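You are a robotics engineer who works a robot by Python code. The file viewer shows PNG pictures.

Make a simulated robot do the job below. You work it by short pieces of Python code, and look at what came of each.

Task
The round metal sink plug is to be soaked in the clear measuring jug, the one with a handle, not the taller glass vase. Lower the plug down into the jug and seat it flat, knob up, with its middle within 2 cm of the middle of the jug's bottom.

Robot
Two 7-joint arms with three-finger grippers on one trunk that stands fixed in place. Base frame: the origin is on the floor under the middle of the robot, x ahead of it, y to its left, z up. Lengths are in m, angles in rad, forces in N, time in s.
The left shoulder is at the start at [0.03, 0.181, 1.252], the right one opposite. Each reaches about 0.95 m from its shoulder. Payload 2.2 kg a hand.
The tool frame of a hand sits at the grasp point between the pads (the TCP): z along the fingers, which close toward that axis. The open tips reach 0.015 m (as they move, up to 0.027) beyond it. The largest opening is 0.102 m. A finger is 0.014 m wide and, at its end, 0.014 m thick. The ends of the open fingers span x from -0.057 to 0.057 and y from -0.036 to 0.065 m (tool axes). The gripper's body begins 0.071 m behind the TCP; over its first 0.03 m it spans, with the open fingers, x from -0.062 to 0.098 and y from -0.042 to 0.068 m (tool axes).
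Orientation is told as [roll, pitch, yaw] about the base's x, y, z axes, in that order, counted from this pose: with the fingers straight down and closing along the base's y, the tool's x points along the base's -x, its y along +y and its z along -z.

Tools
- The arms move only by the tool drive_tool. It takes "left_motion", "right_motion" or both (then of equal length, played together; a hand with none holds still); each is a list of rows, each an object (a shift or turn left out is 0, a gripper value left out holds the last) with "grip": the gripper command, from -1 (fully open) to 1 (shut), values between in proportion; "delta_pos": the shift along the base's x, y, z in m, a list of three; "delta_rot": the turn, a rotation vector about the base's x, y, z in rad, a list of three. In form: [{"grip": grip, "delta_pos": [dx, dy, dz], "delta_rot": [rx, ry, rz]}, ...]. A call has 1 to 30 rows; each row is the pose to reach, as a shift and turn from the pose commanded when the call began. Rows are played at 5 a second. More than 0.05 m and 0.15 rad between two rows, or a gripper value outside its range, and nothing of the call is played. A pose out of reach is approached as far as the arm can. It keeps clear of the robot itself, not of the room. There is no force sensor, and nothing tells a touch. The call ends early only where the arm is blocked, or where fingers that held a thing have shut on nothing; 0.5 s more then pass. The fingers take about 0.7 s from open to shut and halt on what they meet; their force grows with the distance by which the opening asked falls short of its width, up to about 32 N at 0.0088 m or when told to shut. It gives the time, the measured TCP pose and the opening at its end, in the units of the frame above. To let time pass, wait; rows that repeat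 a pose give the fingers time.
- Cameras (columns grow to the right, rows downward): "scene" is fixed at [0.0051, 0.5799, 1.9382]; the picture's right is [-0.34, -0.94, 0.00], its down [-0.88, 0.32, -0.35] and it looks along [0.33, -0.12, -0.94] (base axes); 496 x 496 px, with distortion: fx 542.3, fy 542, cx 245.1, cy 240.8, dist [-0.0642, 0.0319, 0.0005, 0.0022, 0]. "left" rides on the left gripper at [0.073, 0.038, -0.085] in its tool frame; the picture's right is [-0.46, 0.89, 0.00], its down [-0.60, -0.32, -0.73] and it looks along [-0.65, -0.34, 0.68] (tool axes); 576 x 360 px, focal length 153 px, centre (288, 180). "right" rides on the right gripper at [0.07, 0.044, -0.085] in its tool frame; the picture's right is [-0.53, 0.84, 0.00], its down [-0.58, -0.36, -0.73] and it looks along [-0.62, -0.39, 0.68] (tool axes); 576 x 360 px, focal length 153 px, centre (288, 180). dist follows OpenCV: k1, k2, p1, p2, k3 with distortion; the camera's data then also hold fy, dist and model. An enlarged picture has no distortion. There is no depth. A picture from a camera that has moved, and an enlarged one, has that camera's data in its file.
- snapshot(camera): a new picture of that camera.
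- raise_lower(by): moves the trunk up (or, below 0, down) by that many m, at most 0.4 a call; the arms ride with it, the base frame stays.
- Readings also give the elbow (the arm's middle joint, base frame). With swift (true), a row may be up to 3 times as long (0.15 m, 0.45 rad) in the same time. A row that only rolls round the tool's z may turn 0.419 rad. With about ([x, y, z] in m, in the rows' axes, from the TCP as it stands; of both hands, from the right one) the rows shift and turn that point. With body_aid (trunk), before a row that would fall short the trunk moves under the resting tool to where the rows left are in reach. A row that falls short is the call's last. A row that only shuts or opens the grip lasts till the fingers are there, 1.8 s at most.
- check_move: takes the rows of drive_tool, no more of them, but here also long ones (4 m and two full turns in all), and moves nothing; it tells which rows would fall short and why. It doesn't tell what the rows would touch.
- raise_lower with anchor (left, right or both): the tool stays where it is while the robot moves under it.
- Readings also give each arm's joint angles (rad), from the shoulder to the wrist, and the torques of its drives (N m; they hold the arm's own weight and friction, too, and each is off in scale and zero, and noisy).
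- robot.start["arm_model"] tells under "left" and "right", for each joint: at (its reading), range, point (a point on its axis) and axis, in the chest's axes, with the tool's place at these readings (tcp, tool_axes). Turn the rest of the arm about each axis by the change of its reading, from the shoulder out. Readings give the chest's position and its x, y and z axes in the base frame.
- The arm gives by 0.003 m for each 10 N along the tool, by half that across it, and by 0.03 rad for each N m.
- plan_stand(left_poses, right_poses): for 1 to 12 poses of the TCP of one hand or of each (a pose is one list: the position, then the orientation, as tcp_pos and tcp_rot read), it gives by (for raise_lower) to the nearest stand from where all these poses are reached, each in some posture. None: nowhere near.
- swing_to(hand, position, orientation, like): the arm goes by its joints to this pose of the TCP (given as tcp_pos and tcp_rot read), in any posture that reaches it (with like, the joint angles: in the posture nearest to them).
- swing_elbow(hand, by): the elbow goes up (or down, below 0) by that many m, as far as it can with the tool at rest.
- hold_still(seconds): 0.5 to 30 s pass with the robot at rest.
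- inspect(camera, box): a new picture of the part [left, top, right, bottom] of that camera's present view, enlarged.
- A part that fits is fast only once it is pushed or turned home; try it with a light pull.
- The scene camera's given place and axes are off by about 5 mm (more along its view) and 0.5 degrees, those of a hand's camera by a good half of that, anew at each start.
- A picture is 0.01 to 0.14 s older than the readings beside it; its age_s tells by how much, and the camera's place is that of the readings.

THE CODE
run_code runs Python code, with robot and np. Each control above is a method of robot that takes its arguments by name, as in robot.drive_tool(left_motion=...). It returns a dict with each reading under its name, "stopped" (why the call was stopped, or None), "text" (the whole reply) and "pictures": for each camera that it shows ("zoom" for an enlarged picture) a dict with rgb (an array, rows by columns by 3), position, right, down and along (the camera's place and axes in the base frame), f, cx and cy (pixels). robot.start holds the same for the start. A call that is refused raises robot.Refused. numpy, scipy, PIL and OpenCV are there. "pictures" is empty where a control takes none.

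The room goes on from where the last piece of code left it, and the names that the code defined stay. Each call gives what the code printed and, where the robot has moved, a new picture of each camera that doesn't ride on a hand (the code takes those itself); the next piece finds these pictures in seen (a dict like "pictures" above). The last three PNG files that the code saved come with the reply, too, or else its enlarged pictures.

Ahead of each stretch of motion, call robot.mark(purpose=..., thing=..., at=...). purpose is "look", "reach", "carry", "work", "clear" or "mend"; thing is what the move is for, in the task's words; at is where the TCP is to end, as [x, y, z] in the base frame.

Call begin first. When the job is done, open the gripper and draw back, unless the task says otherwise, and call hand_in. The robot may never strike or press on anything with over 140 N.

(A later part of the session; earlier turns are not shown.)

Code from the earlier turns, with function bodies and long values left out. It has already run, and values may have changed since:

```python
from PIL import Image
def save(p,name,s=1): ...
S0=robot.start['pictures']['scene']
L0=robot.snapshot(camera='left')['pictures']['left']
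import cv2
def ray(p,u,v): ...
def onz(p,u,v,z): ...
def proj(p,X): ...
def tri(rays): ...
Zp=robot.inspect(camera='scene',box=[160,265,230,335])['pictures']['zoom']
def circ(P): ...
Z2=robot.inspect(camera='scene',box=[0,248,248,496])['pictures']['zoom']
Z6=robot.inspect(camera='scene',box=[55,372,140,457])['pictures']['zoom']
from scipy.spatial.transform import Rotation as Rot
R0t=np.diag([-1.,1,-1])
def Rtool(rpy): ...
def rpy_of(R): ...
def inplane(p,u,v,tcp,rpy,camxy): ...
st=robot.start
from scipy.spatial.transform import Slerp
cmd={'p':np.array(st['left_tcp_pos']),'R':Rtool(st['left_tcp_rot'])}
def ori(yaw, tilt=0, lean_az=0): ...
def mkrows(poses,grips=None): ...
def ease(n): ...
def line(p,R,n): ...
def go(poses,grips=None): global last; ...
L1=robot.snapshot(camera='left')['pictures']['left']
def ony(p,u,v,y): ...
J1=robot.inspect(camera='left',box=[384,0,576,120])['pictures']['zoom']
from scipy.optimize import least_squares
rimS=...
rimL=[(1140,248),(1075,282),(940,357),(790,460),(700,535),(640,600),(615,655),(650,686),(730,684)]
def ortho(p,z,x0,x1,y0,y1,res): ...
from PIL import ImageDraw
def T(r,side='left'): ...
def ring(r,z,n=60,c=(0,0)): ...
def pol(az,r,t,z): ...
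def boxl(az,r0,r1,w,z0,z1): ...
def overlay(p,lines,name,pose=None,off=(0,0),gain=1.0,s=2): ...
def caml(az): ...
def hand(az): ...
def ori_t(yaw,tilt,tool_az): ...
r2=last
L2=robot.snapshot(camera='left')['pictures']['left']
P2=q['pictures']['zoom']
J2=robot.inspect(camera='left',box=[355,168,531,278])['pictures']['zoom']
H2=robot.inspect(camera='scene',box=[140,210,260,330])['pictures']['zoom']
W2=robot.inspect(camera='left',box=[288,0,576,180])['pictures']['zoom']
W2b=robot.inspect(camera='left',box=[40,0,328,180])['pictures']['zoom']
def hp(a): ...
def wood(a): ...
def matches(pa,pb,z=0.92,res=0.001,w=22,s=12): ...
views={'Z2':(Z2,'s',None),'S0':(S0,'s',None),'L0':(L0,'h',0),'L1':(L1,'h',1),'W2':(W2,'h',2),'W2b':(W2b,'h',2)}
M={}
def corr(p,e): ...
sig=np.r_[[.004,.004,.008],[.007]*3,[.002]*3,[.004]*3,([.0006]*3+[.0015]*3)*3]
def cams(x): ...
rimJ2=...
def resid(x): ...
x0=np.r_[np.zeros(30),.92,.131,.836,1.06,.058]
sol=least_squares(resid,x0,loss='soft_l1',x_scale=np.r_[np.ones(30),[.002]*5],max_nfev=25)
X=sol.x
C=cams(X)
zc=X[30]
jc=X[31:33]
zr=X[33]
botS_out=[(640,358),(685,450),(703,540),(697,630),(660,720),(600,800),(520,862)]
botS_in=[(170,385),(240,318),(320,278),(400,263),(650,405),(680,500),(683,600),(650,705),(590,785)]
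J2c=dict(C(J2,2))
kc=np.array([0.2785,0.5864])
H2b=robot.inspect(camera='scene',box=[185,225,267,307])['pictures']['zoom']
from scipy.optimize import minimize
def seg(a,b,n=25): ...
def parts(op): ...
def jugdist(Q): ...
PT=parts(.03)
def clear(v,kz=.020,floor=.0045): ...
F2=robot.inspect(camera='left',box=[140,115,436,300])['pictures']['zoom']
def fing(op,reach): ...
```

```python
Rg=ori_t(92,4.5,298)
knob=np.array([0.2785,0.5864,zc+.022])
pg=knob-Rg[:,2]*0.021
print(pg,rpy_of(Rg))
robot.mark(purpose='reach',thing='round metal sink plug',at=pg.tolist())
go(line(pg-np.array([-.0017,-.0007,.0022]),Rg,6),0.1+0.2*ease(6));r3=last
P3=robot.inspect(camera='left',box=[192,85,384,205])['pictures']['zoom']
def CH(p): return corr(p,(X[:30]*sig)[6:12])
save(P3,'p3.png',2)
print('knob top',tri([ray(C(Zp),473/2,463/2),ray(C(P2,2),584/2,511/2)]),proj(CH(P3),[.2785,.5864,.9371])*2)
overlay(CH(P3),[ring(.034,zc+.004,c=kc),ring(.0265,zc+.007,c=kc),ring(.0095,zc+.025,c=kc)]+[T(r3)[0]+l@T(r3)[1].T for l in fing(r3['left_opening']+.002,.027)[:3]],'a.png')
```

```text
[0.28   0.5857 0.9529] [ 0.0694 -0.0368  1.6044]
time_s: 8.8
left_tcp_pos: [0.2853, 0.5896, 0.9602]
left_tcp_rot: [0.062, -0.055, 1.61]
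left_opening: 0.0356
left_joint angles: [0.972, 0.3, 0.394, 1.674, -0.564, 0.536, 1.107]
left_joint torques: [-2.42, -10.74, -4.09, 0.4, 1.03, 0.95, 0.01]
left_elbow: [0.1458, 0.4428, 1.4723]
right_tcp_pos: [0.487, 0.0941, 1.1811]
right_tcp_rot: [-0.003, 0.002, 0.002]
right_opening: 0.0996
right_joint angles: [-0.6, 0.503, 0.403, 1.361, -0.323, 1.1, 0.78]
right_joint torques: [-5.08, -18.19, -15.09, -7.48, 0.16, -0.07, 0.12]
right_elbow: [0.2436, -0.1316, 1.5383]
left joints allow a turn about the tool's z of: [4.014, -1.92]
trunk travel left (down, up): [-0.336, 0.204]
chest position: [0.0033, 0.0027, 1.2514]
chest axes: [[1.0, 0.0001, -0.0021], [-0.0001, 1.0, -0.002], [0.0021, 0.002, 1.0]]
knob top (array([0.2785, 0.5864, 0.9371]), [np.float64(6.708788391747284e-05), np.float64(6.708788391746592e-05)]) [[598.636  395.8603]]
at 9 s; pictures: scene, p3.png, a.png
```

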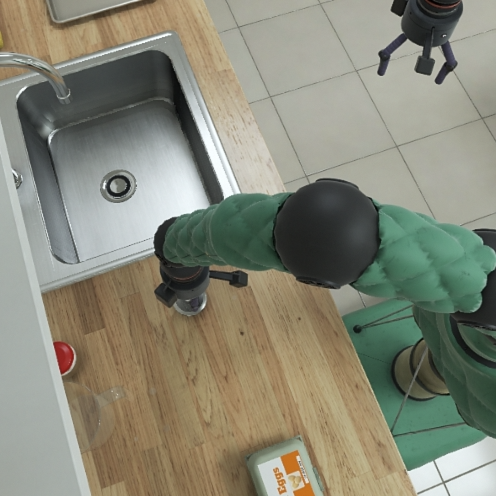

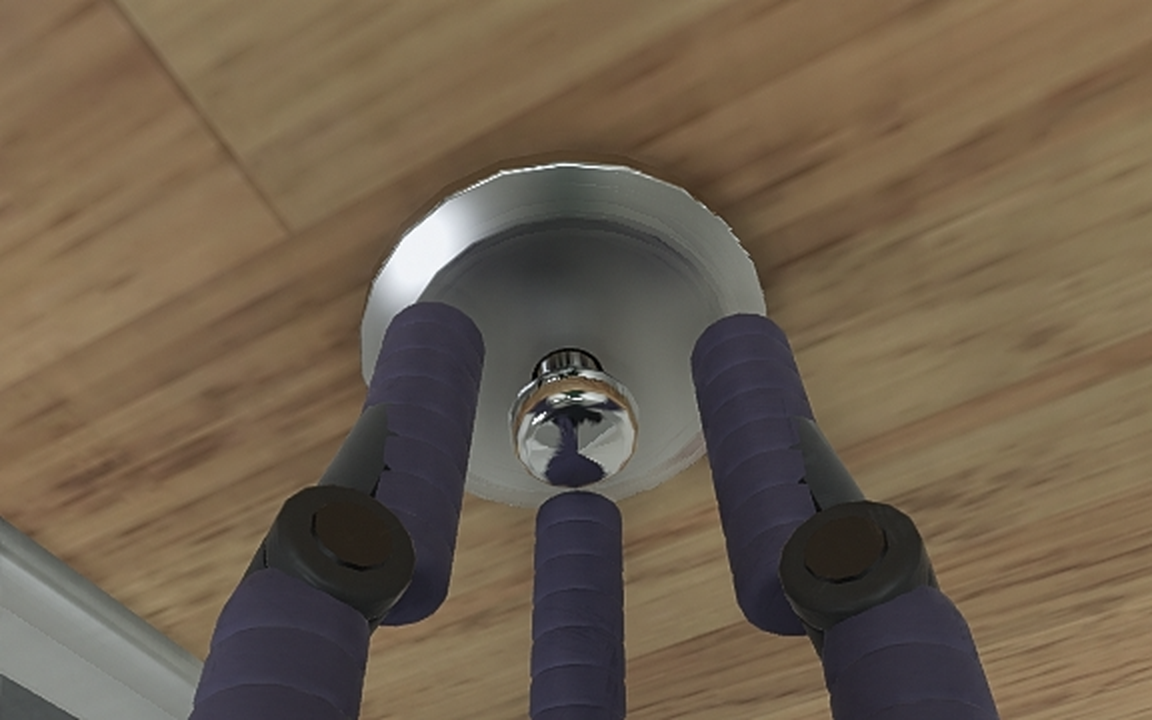

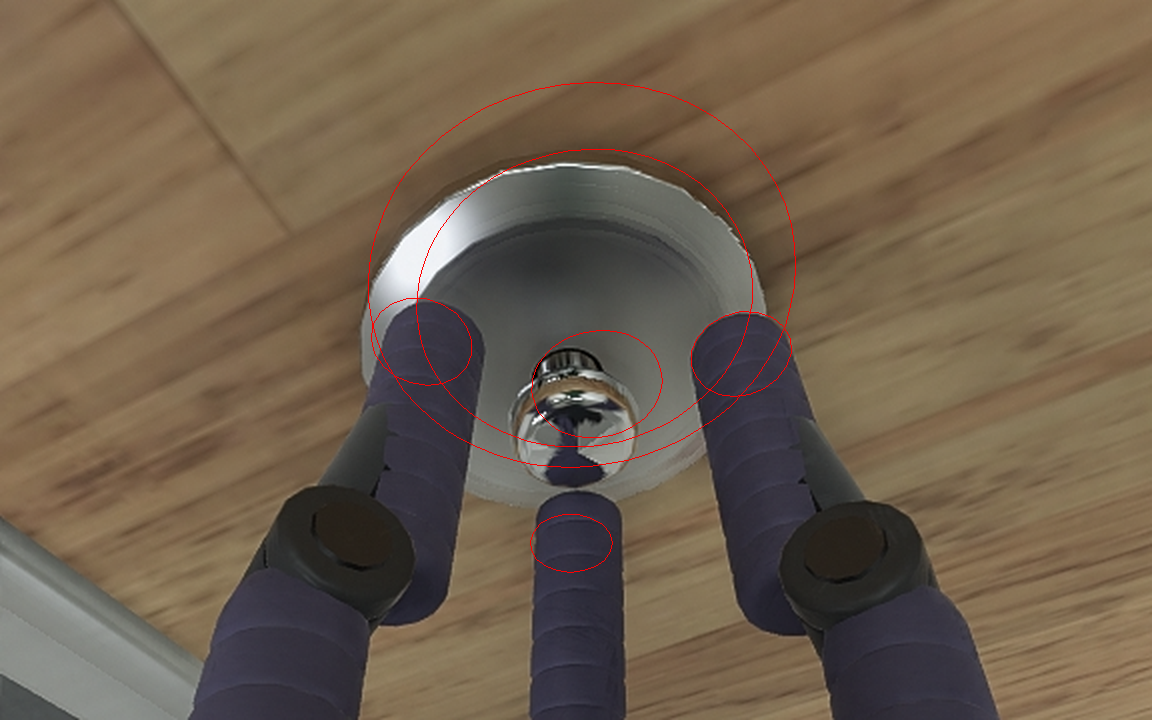

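```python
print('plank corner',onz(C(P2,2),133/2,290/2,zc),onz(CH(P3),290/2,232/2,zc),onz(C(Zp),618/2,213/2,zc))
print(tri([ray(C(P2,2),133/2,290/2),ray(CH(P3),290/2,232/2)]))
H3=robot.inspect(camera='scene',box=[150,250,232,332])['pictures']['zoom']
overlay(C(H3),[ring(.034,zc+.004,c=kc)]+[T(r3)[0]+l@T(r3)[1].T for l in fing(.0376,.027)],'a.png',gain=1.3)
P3b=robot.inspect(camera='left',box=[234,108,340,174])['pictures']['zoom'];overlay(P3b,[],'b.png',gain=1.3)
L3=robot.snapshot(camera='left')['pictures']['left'];save(L3,'l3.png',2)
print(P3['position'],P3b['position'])
```

```text
plank corner [0.3126 0.5558 0.91  ] [0.3132 0.5562 0.91  ] [0.3132 0.5559 0.91  ]
(array([0.3115, 0.5548, 0.9139]), [np.float64(3.359153723885409e-05), np.float64(3.359153723886305e-05)])
[0.2544 0.5105 1.0438] [0.2544 0.5105 1.0438]
at 9 s; pictures: a.png, b.png, l3.png
```

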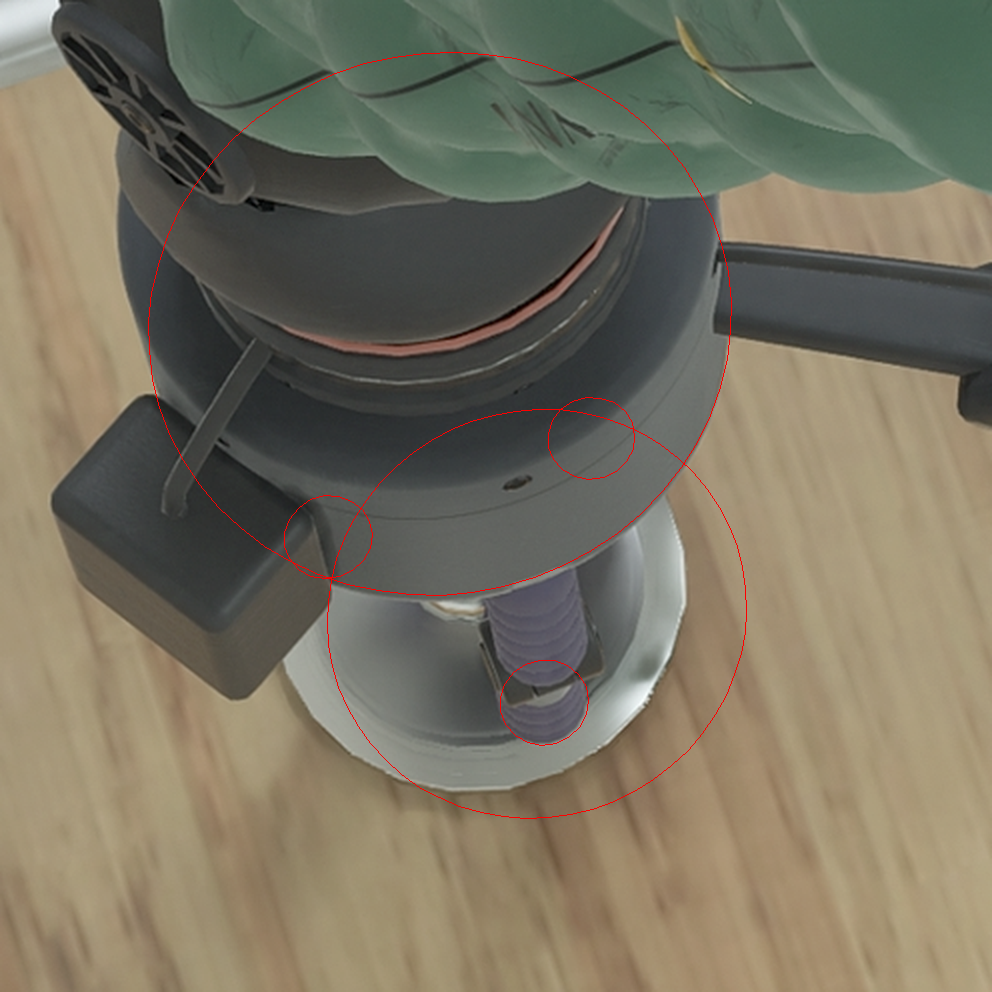

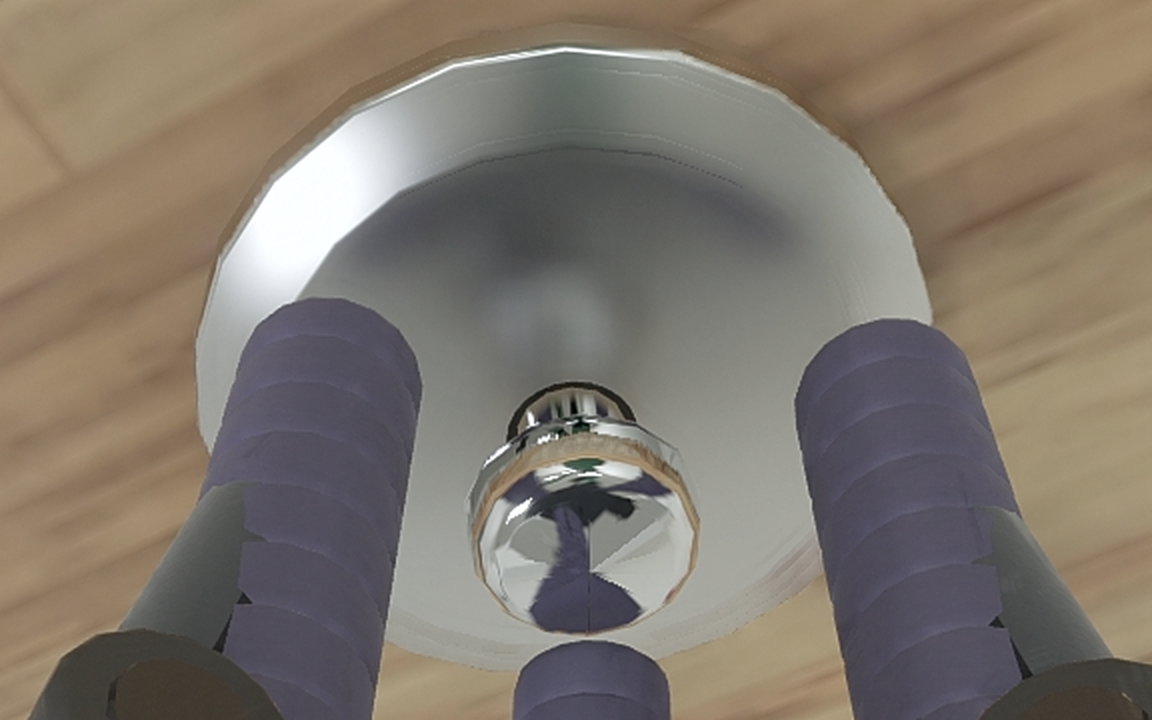

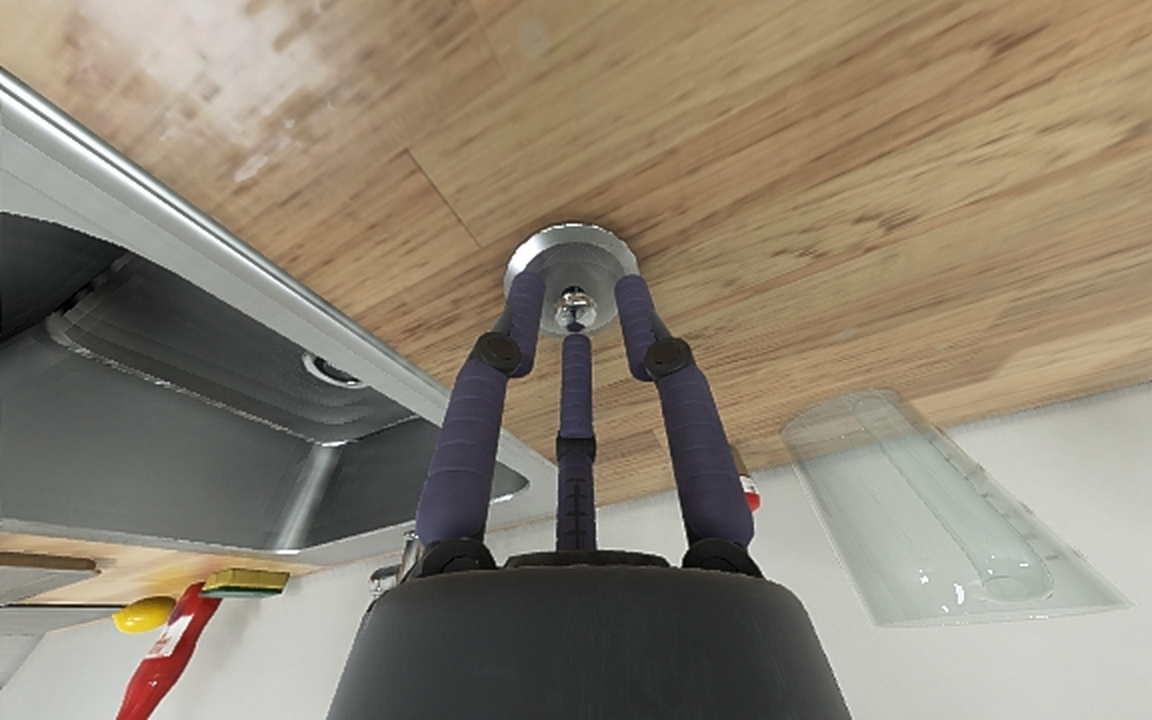

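```python
o3=[(197,335),(216,255),(272,178),(352,108),(447,65),(565,46),(680,50),(780,92),(860,158),(912,235),(932,315),(205,440),(395,640),(460,665),(515,671),(735,630),(800,592)]
s3=[(286,668),(325,727),(365,762),(450,789),(500,790),(600,752),(650,703),(680,625),(686,580),(672,512)]
for z in (.91,.915,.92,.925,.93):
    print(z,circ([onz(CH(P3b),u/2,v/2,z) for u,v in o3]),circ([onz(C(H3),u/2,v/2,z) for u,v in s3]))
def cres(x,obs):
    n=np.array([x[4],x[5],1]);R=[]
    for p,pts in obs:
        for u,v in pts:
            o,d=ray(p,u/2,v/2);Q=o+d*((x[:3]-o)@n)/(d@n);R.append(np.linalg.norm(Q-x[:3])-x[3])
    return np.array(R)*1e3
s=least_squares(cres,[.285,.593,.915,.034,0,0],args=([(CH(P3b),o3),(C(H3),s3)],));print(s.x,np.abs(s.fun).max())
o2=[(247,345),(272,260),(318,185),(385,120),(470,77),(560,65),(650,70),(738,108),(798,162),(848,238),(872,318),(871,400),(855,485),(778,610),(640,678),(565,689),(490,684),(420,660),(272,505)]
s2=[(243,520),(262,420),(325,328),(410,280),(485,267),(580,287),(670,352),(718,425),(729,490),(712,595),(665,668),(575,728),(480,743),(385,725),(295,658)]
s=least_squares(cres,[.278,.586,.915,.034,0,0],args=([(C(P2,2),o2),(C(Zp),s2)],));print(s.x,np.abs(s.fun).max())
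for z in (.93,.935,.94,.945): print('knob',z,onz(CH(P3b),588/2,570/2,z))
for z in (.915,.92,.925): print('stem foot',z,circ([onz(CH(P3b),u/2,v/2,z) for u,v in [(507,435),(515,410),(540,388),(572,381),(605,387),(628,405),(636,424)]]))
print(np.array(r3['left_joint torques'])-r2['left_joint torques'])
```

```text
0.91 (array([0.2865, 0.5973]), np.float64(0.03518460680696243), np.float64(0.00047020684308232696)) (array([0.2863, 0.5939]), np.float64(0.03354182726573597), np.float64(0.00036281003576498633))
0.915 (array([0.2854, 0.5939]), np.float64(0.03386422511000746), np.float64(0.0004525612711714713)) (array([0.2849, 0.5939]), np.float64(0.033380085725362926), np.float64(0.00036106053495599255))
0.92 (array([0.2842, 0.5906]), np.float64(0.032543843413056966), np.float64(0.000434915699265688)) (array([0.2836, 0.5938]), np.float64(0.03321834418498557), np.float64(0.0003593110341454514))
0.925 (array([0.283 , 0.5872]), np.float64(0.031223461716107077), np.float64(0.0004172701273599255)) (array([0.2822, 0.5937]), np.float64(0.03305660264461139), np.float64(0.00035756153333350166))
0.93 (array([0.2818, 0.5838]), np.float64(0.029903080019156942), np.float64(0.00039962455545422895)) (array([0.2808, 0.5937]), np.float64(0.03289486110424044), np.float64(0.00035581203251991433))
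[ 0.2853  0.5939  0.915   0.0337  0.0017 -0.0121] 0.4570944377028166
[ 0.2784  0.5865  0.9144  0.0338  0.0036 -0.0191] 0.8892086161413904
knob 0.93 [0.2878 0.6002 0.93  ]
knob 0.935 [0.2863 0.5961 0.935 ]
knob 0.94 [0.2849 0.5921 0.94  ]
knob 0.945 [0.2835 0.588  0.945 ]
stem foot 0.915 (array([0.2865, 0.5968]), np.float64(0.00611761930542575), np.float64(6.359069025649484e-05))
stem foot 0.92 (array([0.2853, 0.5933]), np.float64(0.005879090517788303), np.float64(6.11112600049455e-05))
stem foot 0.925 (array([0.2841, 0.5898]), np.float64(0.005640561730127077), np.float64(5.863182979777039e-05))
[ 0.83  9.24  9.89  5.49  0.99  0.9  -0.05]
at 9 s; pictures: none, as the robot has not moved
```

```python
off=np.array([-.0017,-.0007,.0022])
knob=np.array([0.2853,0.5939,.9325]);pg=knob-Rg[:,2]*0.021
pu=pg+[0,0,.012]
robot.mark(purpose='mend',thing='round metal sink plug',at=pu.tolist())
a=cmd['p'];b=pu-off
go([(a+(b-a)*np.array(s),Rg) for s in ([.25,.25,.45],[.55,.55,.85],[.85,.85,1],[1,1,1])],[.3,.2,.08,.08]);r4=last
P4=robot.inspect(camera='left',box=[208,95,368,195])['pictures']['zoom']
overlay(CH(P4),[ring(.0337,.915,c=knob[:2]),ring(.0095,.9355,c=knob[:2])]+[T(r4)[0]+l@T(r4)[1].T for l in fing(r4['left_opening'],.027)[:3]],'a.png',gain=1.2)
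print(pu,cmd['p'])
```

```text
time_s: 10.0
left_tcp_pos: [0.2856, 0.5907, 0.9648]
left_tcp_rot: [0.073, -0.036, 1.61]
left_opening: 0.0447
left_joint angles: [0.97, 0.309, 0.375, 1.66, -0.517, 0.578, 1.059]
left_joint torques: [-3.45, -19.6, -15.01, -5.26, 0.18, 0.16, 0.0]
left_elbow: [0.1463, 0.4441, 1.4731]
right_tcp_pos: [0.4865, 0.0938, 1.1817]
right_tcp_rot: [-0.003, 0.002, 0.002]
right_opening: 0.0996
right_joint angles: [-0.602, 0.499, 0.403, 1.365, -0.323, 1.1, 0.78]
right_joint torques: [-5.0, -17.79, -15.35, -8.21, 0.18, -0.08, 0.1]
right_elbow: [0.2458, -0.1267, 1.5391]
left joints allow a turn about the tool's z of: [4.014, -1.92]
trunk travel left (down, up): [-0.336, 0.204]
chest position: [0.0037, 0.0028, 1.2512]
chest axes: [[1.0, -0.0001, -0.0025], [0.0001, 1.0, -0.0022], [0.0025, 0.0022, 1.0]]
[0.2868 0.5932 0.9654] [0.2885 0.5939 0.9632]
at 10 s; pictures: scene, a.png
```

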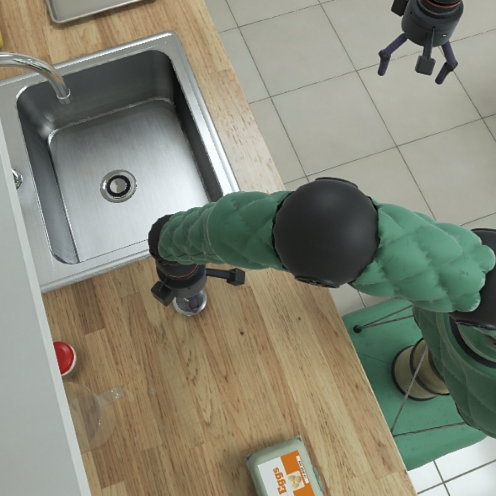

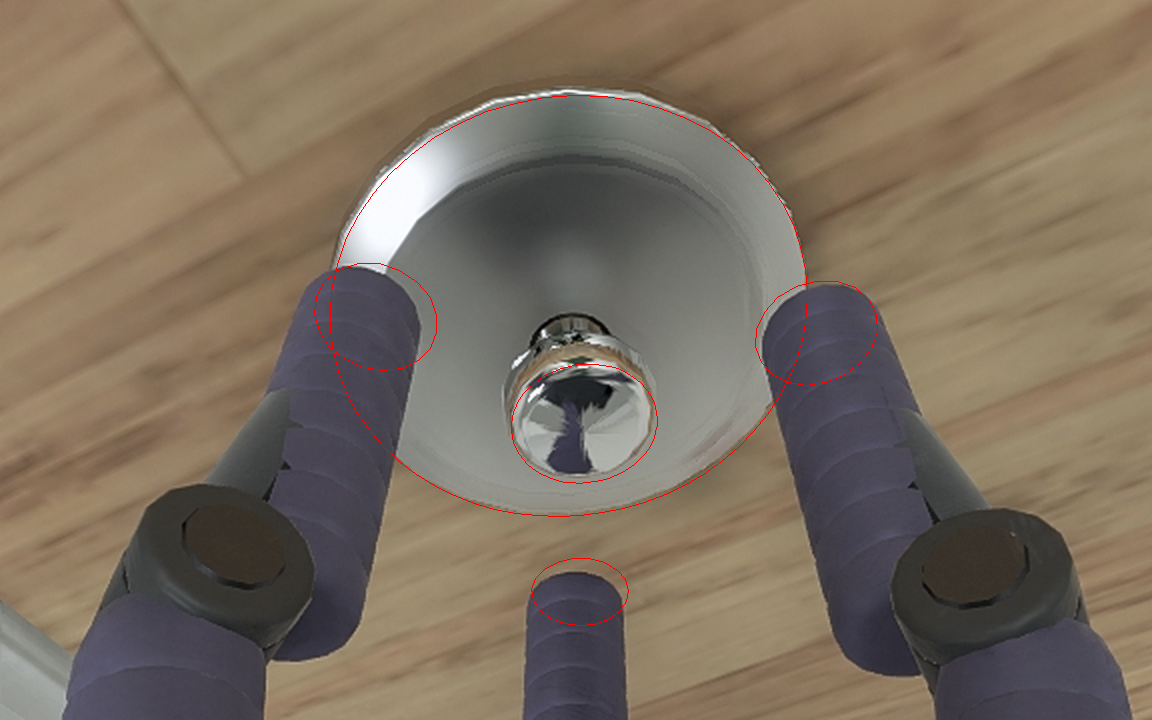

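```python
knob=np.array([0.2853,0.5933,.9315]);pg=knob-Rg[:,2]*0.021
robot.mark(purpose='reach',thing='round metal sink plug',at=pg.tolist())
a=cmd['p'];d=pg-np.array(r4['left_tcp_pos']);print(pg,d)
go([(a+d*s,Rg) for s in (.3,.7,1,1,1,1)],[.08,.08,.12,.35,.6,1]);r5=last
P5=robot.inspect(camera='left',box=[208,105,368,205])['pictures']['zoom']
overlay(CH(P5),[ring(.0337,.915,c=knob[:2])],'a.png',gain=1.2)
H5=robot.inspect(camera='scene',box=[150,250,232,332])['pictures']['zoom']
overlay(C(H5),[ring(.0337,.915,c=knob[:2])]+[T(r5)[0]+l@T(r5)[1].T for l in fing(.02,.027)],'b.png',gain=1.3)
J5=robot.inspect(camera='left',box=[360,185,576,320])['pictures']['zoom']
Jc=dict(CH(J5));Jc['rgb']=np.clip((J5['rgb'].astype(float)-60)*1.8,0,255)
overlay(Jc,[ring(.059,zr,c=jc),ring(.049,zc,c=jc)],'c.png')
```

```text
[0.2868 0.5926 0.9524] [ 0.0012  0.0019 -0.0124]
time_s: 12.6
left_tcp_pos: [0.288, 0.5933, 0.9536]
left_tcp_rot: [0.072, -0.039, 1.603]
left_opening: 0.0171
left_joint angles: [0.974, 0.332, 0.386, 1.644, -0.538, 0.557, 1.07]
left_joint torques: [-2.44, -20.21, -14.89, -5.28, 0.12, 0.12, 0.02]
left_elbow: [0.1508, 0.4465, 1.4664]
right_tcp_pos: [0.4866, 0.0938, 1.1815]
right_tcp_rot: [-0.003, 0.002, 0.002]
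right_opening: 0.0996
right_joint angles: [-0.6, 0.499, 0.403, 1.365, -0.323, 1.1, 0.78]
right_joint torques: [-5.09, -17.82, -15.25, -7.95, 0.07, -0.07, 0.14]
right_elbow: [0.245, -0.1291, 1.5366]
left joints allow a turn about the tool's z of: [4.014, -1.92]
trunk travel left (down, up): [-0.336, 0.204]
chest position: [0.0038, 0.0029, 1.2512]
chest axes: [[1.0, 0.0, -0.0025], [0.0, 1.0, -0.0022], [0.0025, 0.0022, 1.0]]
at 13 s; pictures: scene, a.png, b.png, c.png
```

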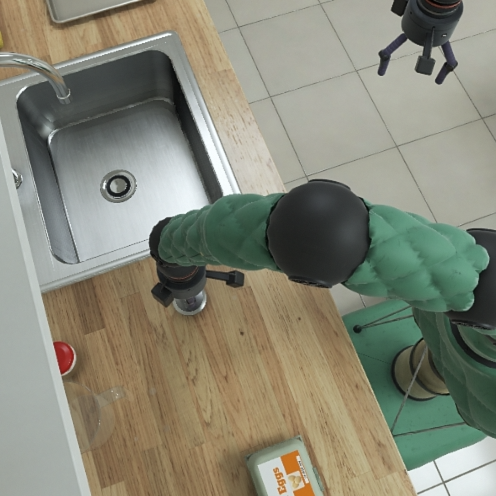

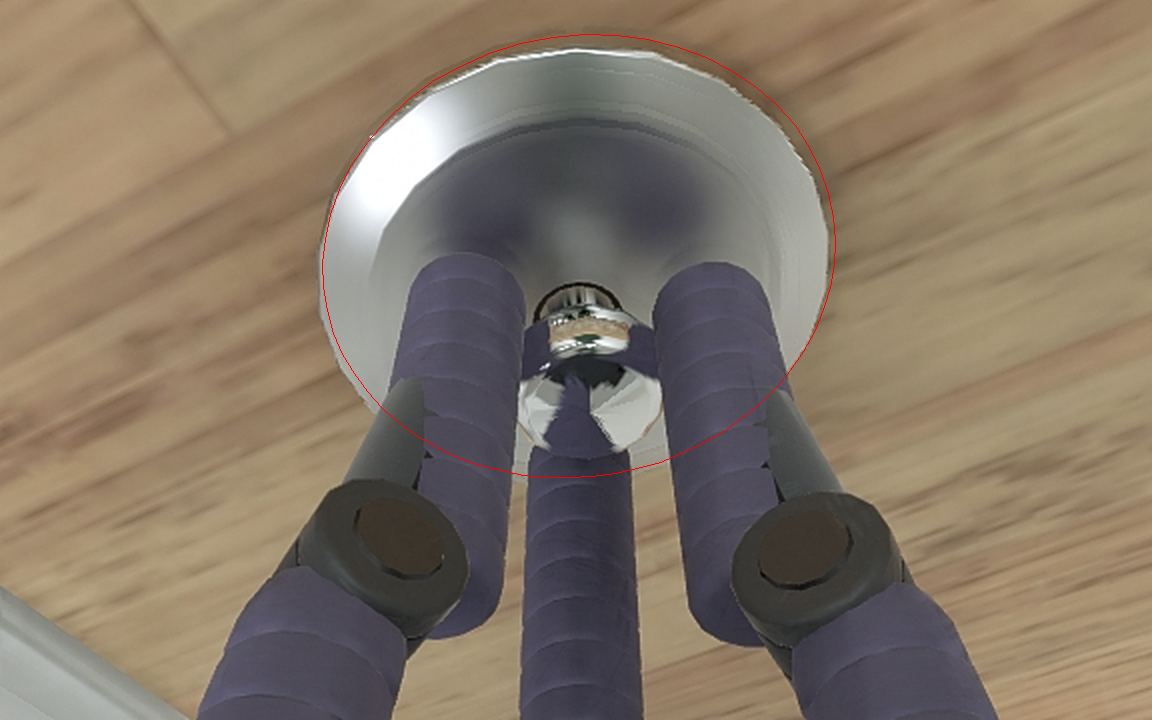

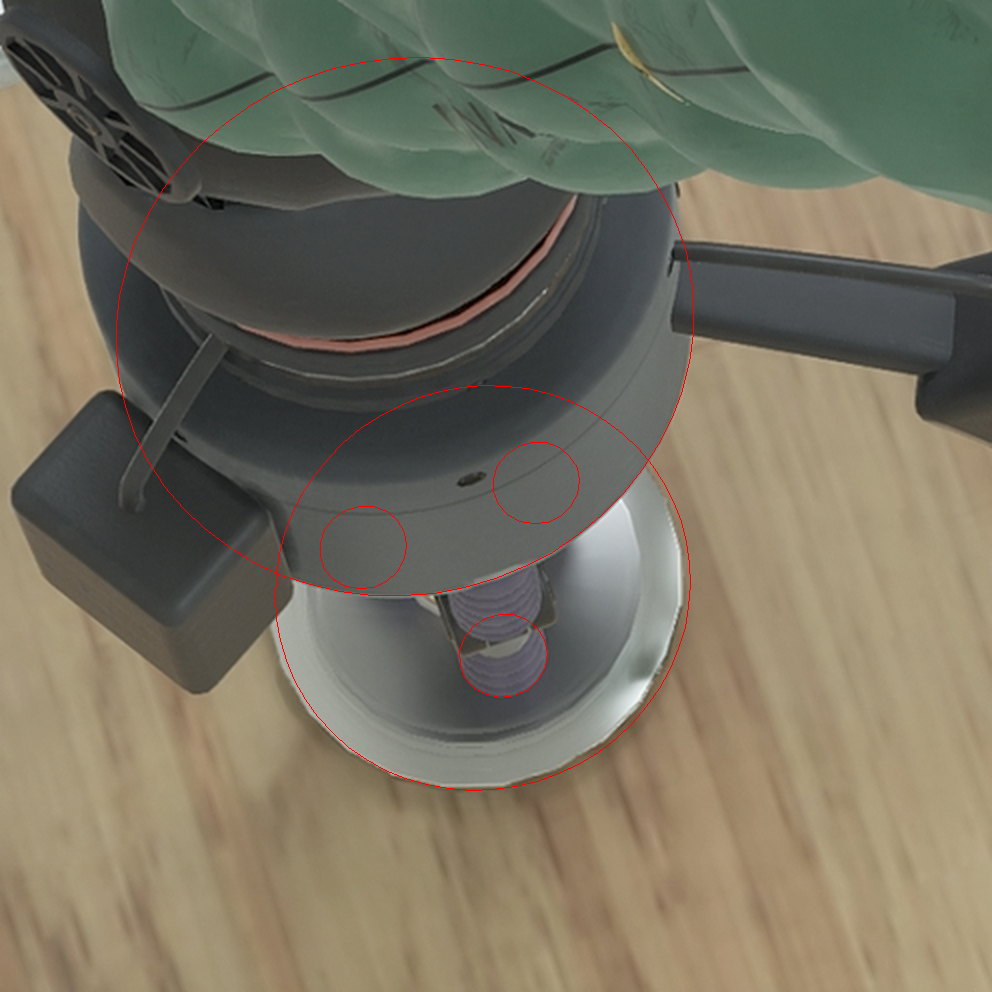

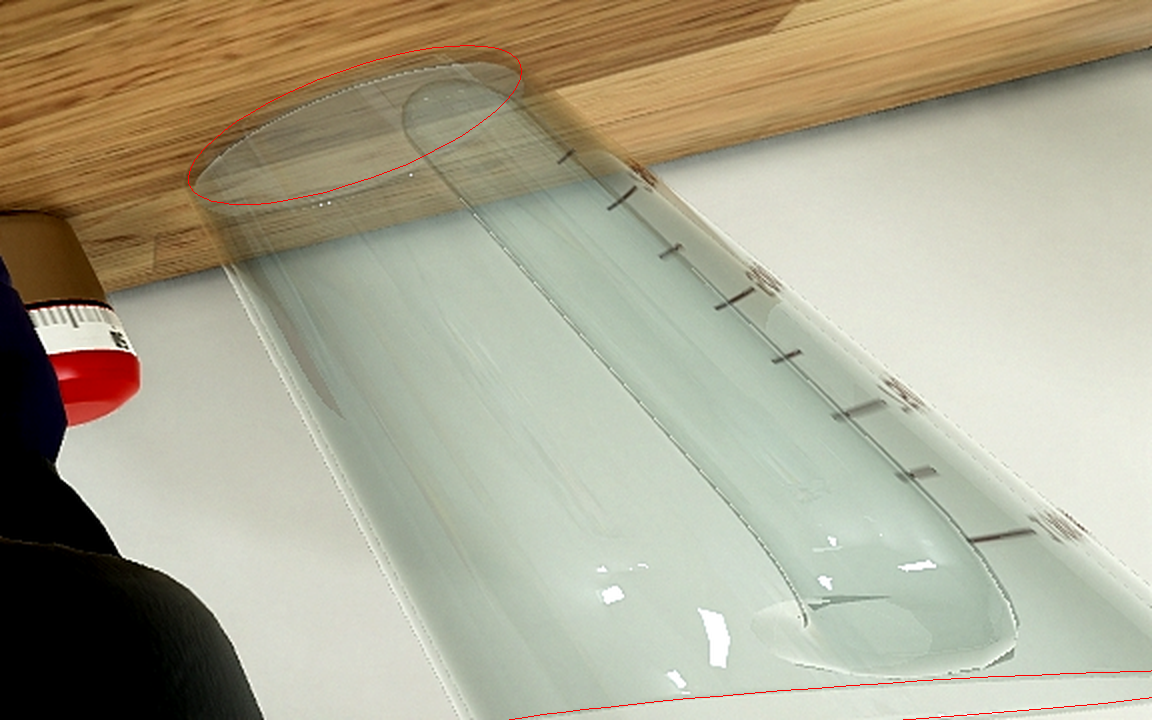

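```python
fl=[(197,192),(230,153),(280,123),(340,96),(400,75),(450,66),(500,66),(320,205),(411,174)]
for h in (.004,.006,.008,.010): print(h,circ([onz(CH(J5),u/2,v/2,zc+h) for u,v in fl]))
J5b=robot.inspect(camera='left',box=[400,240,576,350])['pictures']['zoom']
Jc=dict(CH(J5b));Jc['rgb']=np.clip((J5b['rgb'].astype(float)-120)*3,0,255)
overlay(Jc,[ring(.059,zr,c=jc)],'a.png')
# arm model for clearance under the shelf
AM=st['arm_model']['left']
def fk(q,chest):
    pts=np.array(AM['point']+[AM['tcp']]);ax=np.array(AM['axis']);Rt=np.array(AM['tool_axes']).T
    for i in range(7):
        Rq=Rot.from_rotvec(ax[i]*(q[i]-AM['at'][i])).as_matrix();pts[i+1:]=(pts[i+1:]-pts[i])@Rq.T+pts[i];ax[i+1:]=ax[i+1:]@Rq.T;Rt=Rq@Rt
    A=np.array(chest['chest axes']).T;return pts@A.T+chest['chest position'],A@Rt
def ik(p,R,q0,chest):
    f=lambda q:(lambda a:np.r_[(a[0][-1]-p)*100,Rot.from_matrix(a[1]@R.T).as_rotvec()*30,(q-q0)*.3])(fk(q,chest))
    rg=np.array(AM['range']);return least_squares(f,q0,bounds=(rg[:,0],rg[:,1])).x
print(fk(r5['left_joint angles'],r5)[0][[3,7]])
for yaw in (92,60,30):
  for z in (1.12,.96):
    R=ori_t(yaw,4.5,298);q=ik(np.r_[jc,z],R,np.array(r5['left_joint angles']),r5);pts=fk(q,r5)[0]
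    print(yaw,z,q,'elbow',pts[3],'wrist',pts[5])
  print(robot.check_move(left_motion=mkrows([(cmd['p']+[0,0,.15],Rg),(np.r_[jc,1.12],R),(np.r_[jc,.955],R)]))['text'])
```

```text
0.004 (array([0.1286, 0.8453]), np.float64(0.046269531787496244), np.float64(0.002268230413702041))
0.006 (array([0.1307, 0.84  ]), np.float64(0.04552489754094812), np.float64(0.0022317268663482673))
0.008 (array([0.1328, 0.8346]), np.float64(0.04478026329441706), np.float64(0.0021952233189716994))
0.01 (array([0.1349, 0.8293]), np.float64(0.04403562904786736), np.float64(0.0021587197716248785))
[[0.1496 0.4475 1.4673]
 [0.2855 0.5912 0.9573]]
92 1.12 [ 1.3749  0.5995  0.019   0.9805 -0.1547  1.1816  0.2759] elbow [0.0777 0.5053 1.4378] wrist [0.1452 0.8343 1.3478]
92 0.96 [ 1.3915  0.8005  0.0777  0.9686 -0.1708  0.9344  0.3032] elbow [0.084  0.5372 1.3576] wrist [0.1452 0.8343 1.1878]
every row is in reach
60 1.12 [ 1.3837  0.5626  0.0339  1.0294 -0.1303  1.1157 -0.2955] elbow [0.074  0.5001 1.447 ] wrist [0.1386 0.827  1.3478]
60 0.96 [ 1.3998  0.7666  0.094   1.0154 -0.1455  0.8659 -0.2733] elbow [0.0805 0.5344 1.3665] wrist [0.1386 0.827  1.1878]
every row is in reach
30 1.12 [ 1.3979  0.544   0.0427  1.0511 -0.0849  1.0826 -0.85  ] elbow [0.0699 0.4977 1.4512] wrist [0.1297 0.8243 1.3478]
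30 0.96 [ 1.4129  0.7488  0.1048  1.0352 -0.0933  0.8313 -0.8406] elbow [0.0762 0.5334 1.3706] wrist [0.1297 0.8243 1.1878]
every row is in reach
at 13 s; pictures: scene, a.png
```

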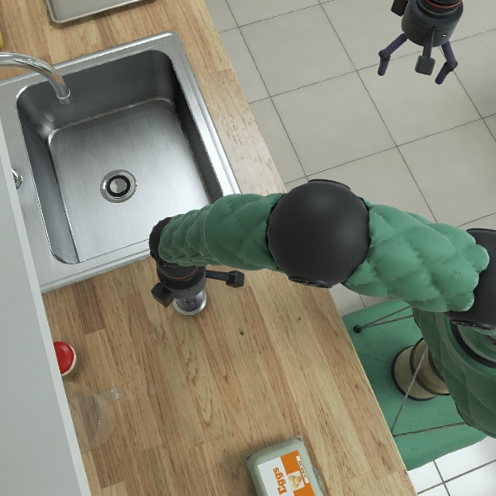

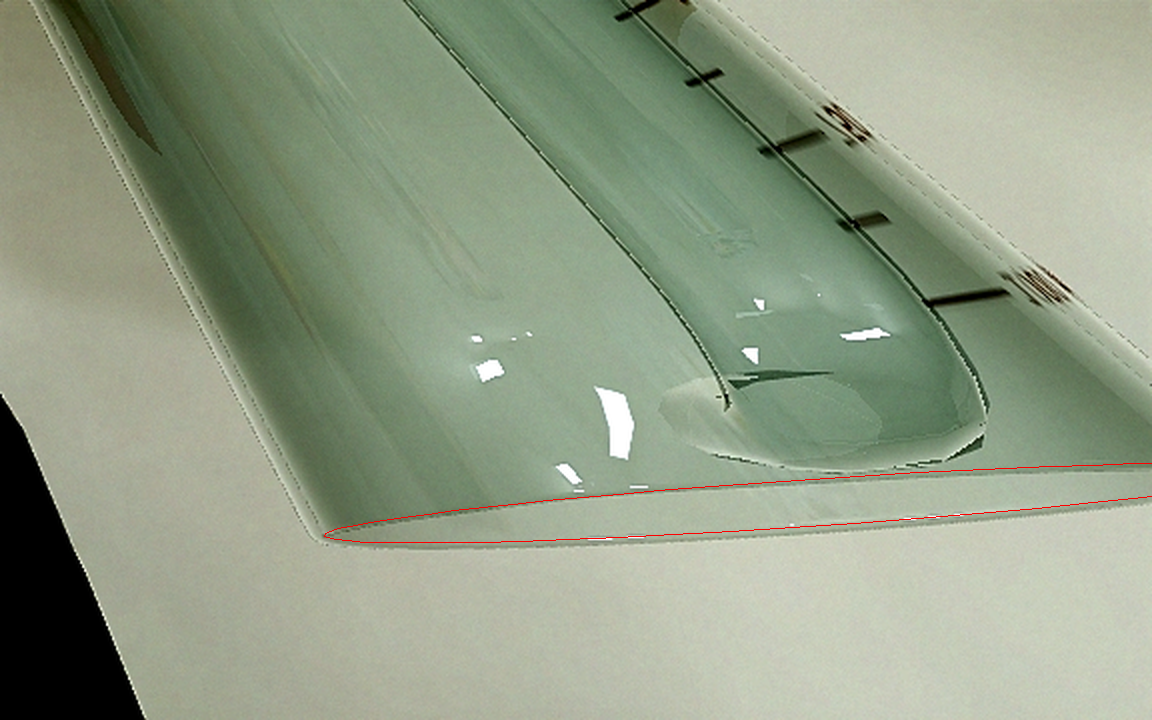

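```python
def bez(ctrl,R,n):
    ctrl=np.array(ctrl);sl=Slerp([0,1],Rot.from_matrix([cmd['R'],R]));out=[]
    for s in ease(n):
        c=ctrl.copy()
        while len(c)>1: c=c[:-1]*(1-s)+c[1:]*s
        out.append((c[0],sl(min(s,1)**2).as_matrix()))
    return out
off=np.array(r5['left_tcp_pos'])-cmd['p'];print(off)
e=np.array([0.235,0.675,1.117])
robot.mark(purpose='carry',thing='round metal sink plug',at=e.tolist())
a=cmd['p'];go(bez([a,a+[0,0,.08],a+[-.01,.02,.165],e-off],ori_t(80,4.5,298),11));r6=last
P6=robot.inspect(camera='left',box=[208,105,368,205])['pictures']['zoom'];save(P6,'a.png',2)
if last['stopped'] is None and last['left_opening']>.014:
    r7=robot.raise_lower(by=-0.08,anchor='left');print(r7['text'])
    L7=robot.snapshot(camera='left')['pictures']['left'];save(L7,'l7.png',2)
```

```text
[-0.0017 -0.0025  0.0027]
time_s: 15.3
left_tcp_pos: [0.2354, 0.6748, 1.116]
left_tcp_rot: [0.073, -0.041, 1.396]
left_opening: 0.0171
left_joint angles: [1.089, 0.175, 0.194, 1.581, -0.314, 0.881, 0.483]
left_joint torques: [-1.75, -20.27, -16.08, -6.53, 0.07, -0.02, 0.04]
left_elbow: [0.0938, 0.4123, 1.534]
right_tcp_pos: [0.4867, 0.0938, 1.1815]
right_tcp_rot: [-0.003, 0.002, 0.002]
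right_opening: 0.0996
right_joint angles: [-0.6, 0.499, 0.403, 1.365, -0.323, 1.1, 0.78]
right_joint torques: [-5.01, -18.12, -14.71, -8.29, 0.08, 0.01, 0.18]
right_elbow: [0.245, -0.1291, 1.5366]
left joints allow a turn about the tool's z of: [3.491, -2.443]
trunk travel left (down, up): [-0.336, 0.204]
chest position: [0.0036, 0.0031, 1.2512]
chest axes: [[1.0, 0.0, -0.0024], [0.0, 1.0, -0.0024], [0.0024, 0.0024, 1.0]]
time_s: 17.1
left_tcp_pos: [0.2351, 0.675, 1.1163]
left_tcp_rot: [0.071, -0.041, 1.396]
left_opening: 0.0171
left_joint angles: [1.063, 0.115, 0.106, 1.55, -0.286, 1.056, 0.449]
left_joint torques: [-2.28, -19.85, -15.28, -7.96, 0.02, 0.12, 0.02]
left_elbow: [0.0758, 0.3886, 1.4832]
right_tcp_pos: [0.487, 0.0939, 1.1031]
right_tcp_rot: [-0.003, 0.002, 0.002]
right_opening: 0.0996
right_joint angles: [-0.6, 0.501, 0.4, 1.365, -0.323, 1.1, 0.78]
right_joint torques: [-5.24, -17.22, -15.04, -8.08, 0.15, -0.12, 0.09]
right_elbow: [0.244, -0.131, 1.4572]
trunk travel left (down, up): [-0.256, 0.284]
chest position: [0.0026, 0.0027, 1.1717]
chest axes: [[1.0, 0.0, -0.0023], [0.0, 1.0, -0.0023], [0.0023, 0.0023, 1.0]]
at 17 s; pictures: scene, a.png, l7.png
```

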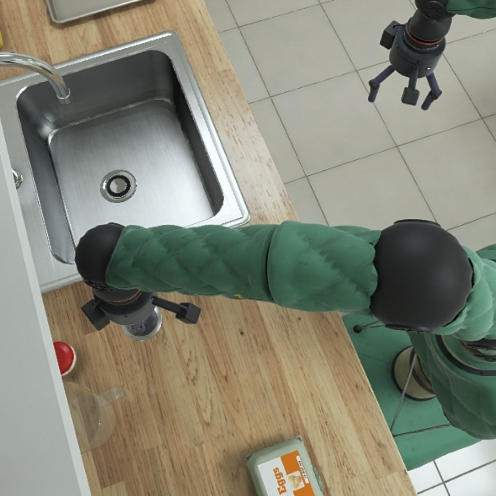

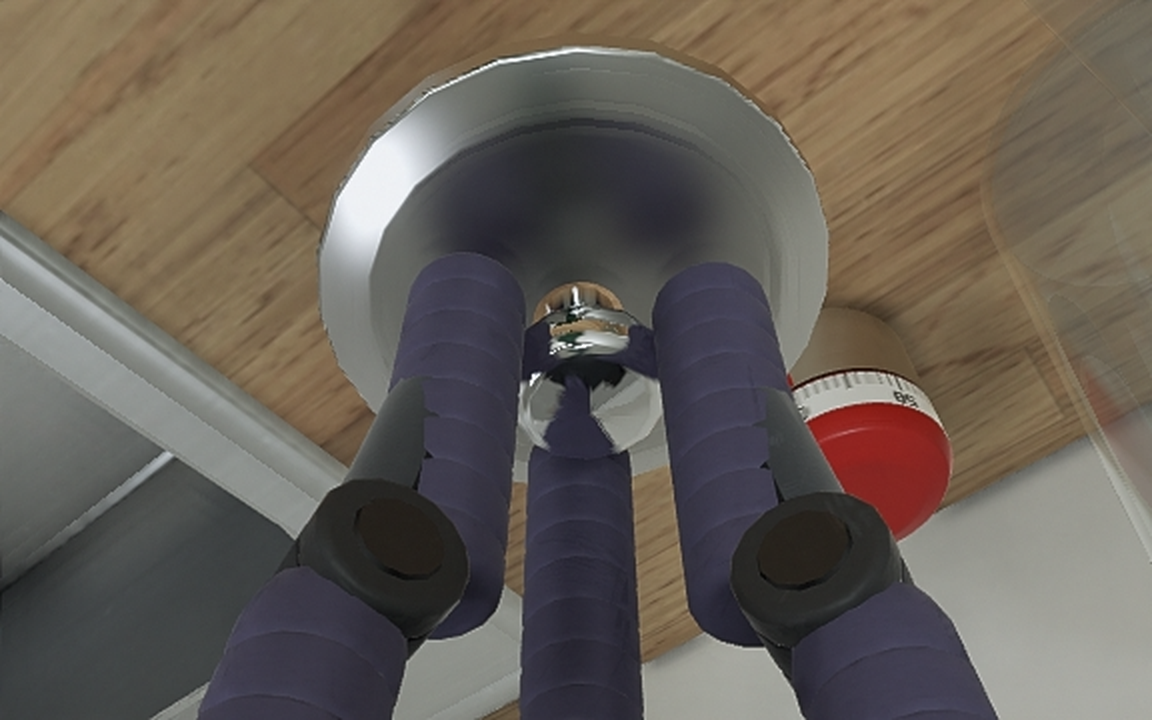

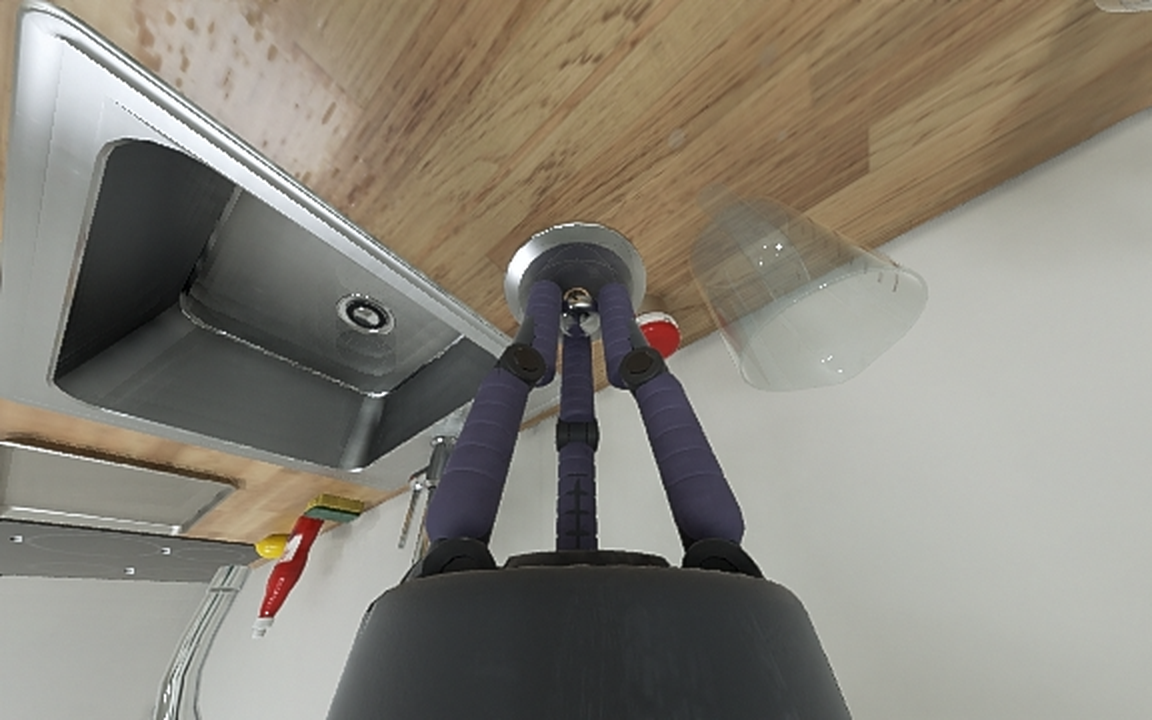

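```python
J7=robot.inspect(camera='left',box=[310,88,486,198])['pictures']['zoom']
Jc=dict(CH(J7));Jc['rgb']=np.clip((J7['rgb'].astype(float)-80)*2.3,0,255).astype(np.uint8)
overlay(Jc,[ring(.059,zr,c=jc),ring(.049,zc,c=jc)],'a.png')
def topview(p,z,name,extra=()):
    res=.0002;o=ortho(p,z,jc[0]-.09,jc[0]+.09,jc[1]-.09,jc[1]+.09,res);im=Image.fromarray(o);d=ImageDraw.Draw(im)
    px=lambda Q:[((q[0]-jc[0]+.09)/res,(jc[1]+.09-q[1])/res) for q in Q]
    for q in px(ring(.059,z,73,c=jc)): d.ellipse([q[0]-1,q[1]-1,q[0]+1,q[1]+1],fill=(255,0,0))
    for l in extra: d.line(px(l),fill=(0,0,255))
    im.save(name)
topview(Jc,1.0555,'b.png')
Rj=ori_t(65,4.5,298)
for z in (1.116,.96):
    q=ik(np.r_[jc,z],Rj,np.array(r7['left_joint angles']),r7);pts=fk(q,r7)[0];a,b=pts[4],pts[5]
    print(z,q,'elbow',pts[3],'wrist',b,'forearm at y=.717',a+(b-a)*(.717-a[1])/(b[1]-a[1]))
print(robot.check_move(left_motion=mkrows([(np.r_[jc,1.116]-off,Rj),(np.r_[jc,.955]-off,Rj)]))['text'])
```

```text
1.116 [ 1.371   0.5516 -0.0572  0.9658 -0.1322  1.2867 -0.2165] elbow [0.0725 0.4895 1.3865] wrist [0.1399 0.8279 1.3438] forearm at y=.717 [0.1169 0.717  1.3706]
0.96 [ 1.3885  0.6647  0.0411  1.0596 -0.1446  0.982  -0.1893] elbow [0.077  0.518  1.3324] wrist [0.1399 0.8279 1.1878] forearm at y=.717 [0.1164 0.717  1.2555]
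every row is in reach
at 17 s; pictures: scene, a.png, b.png
```

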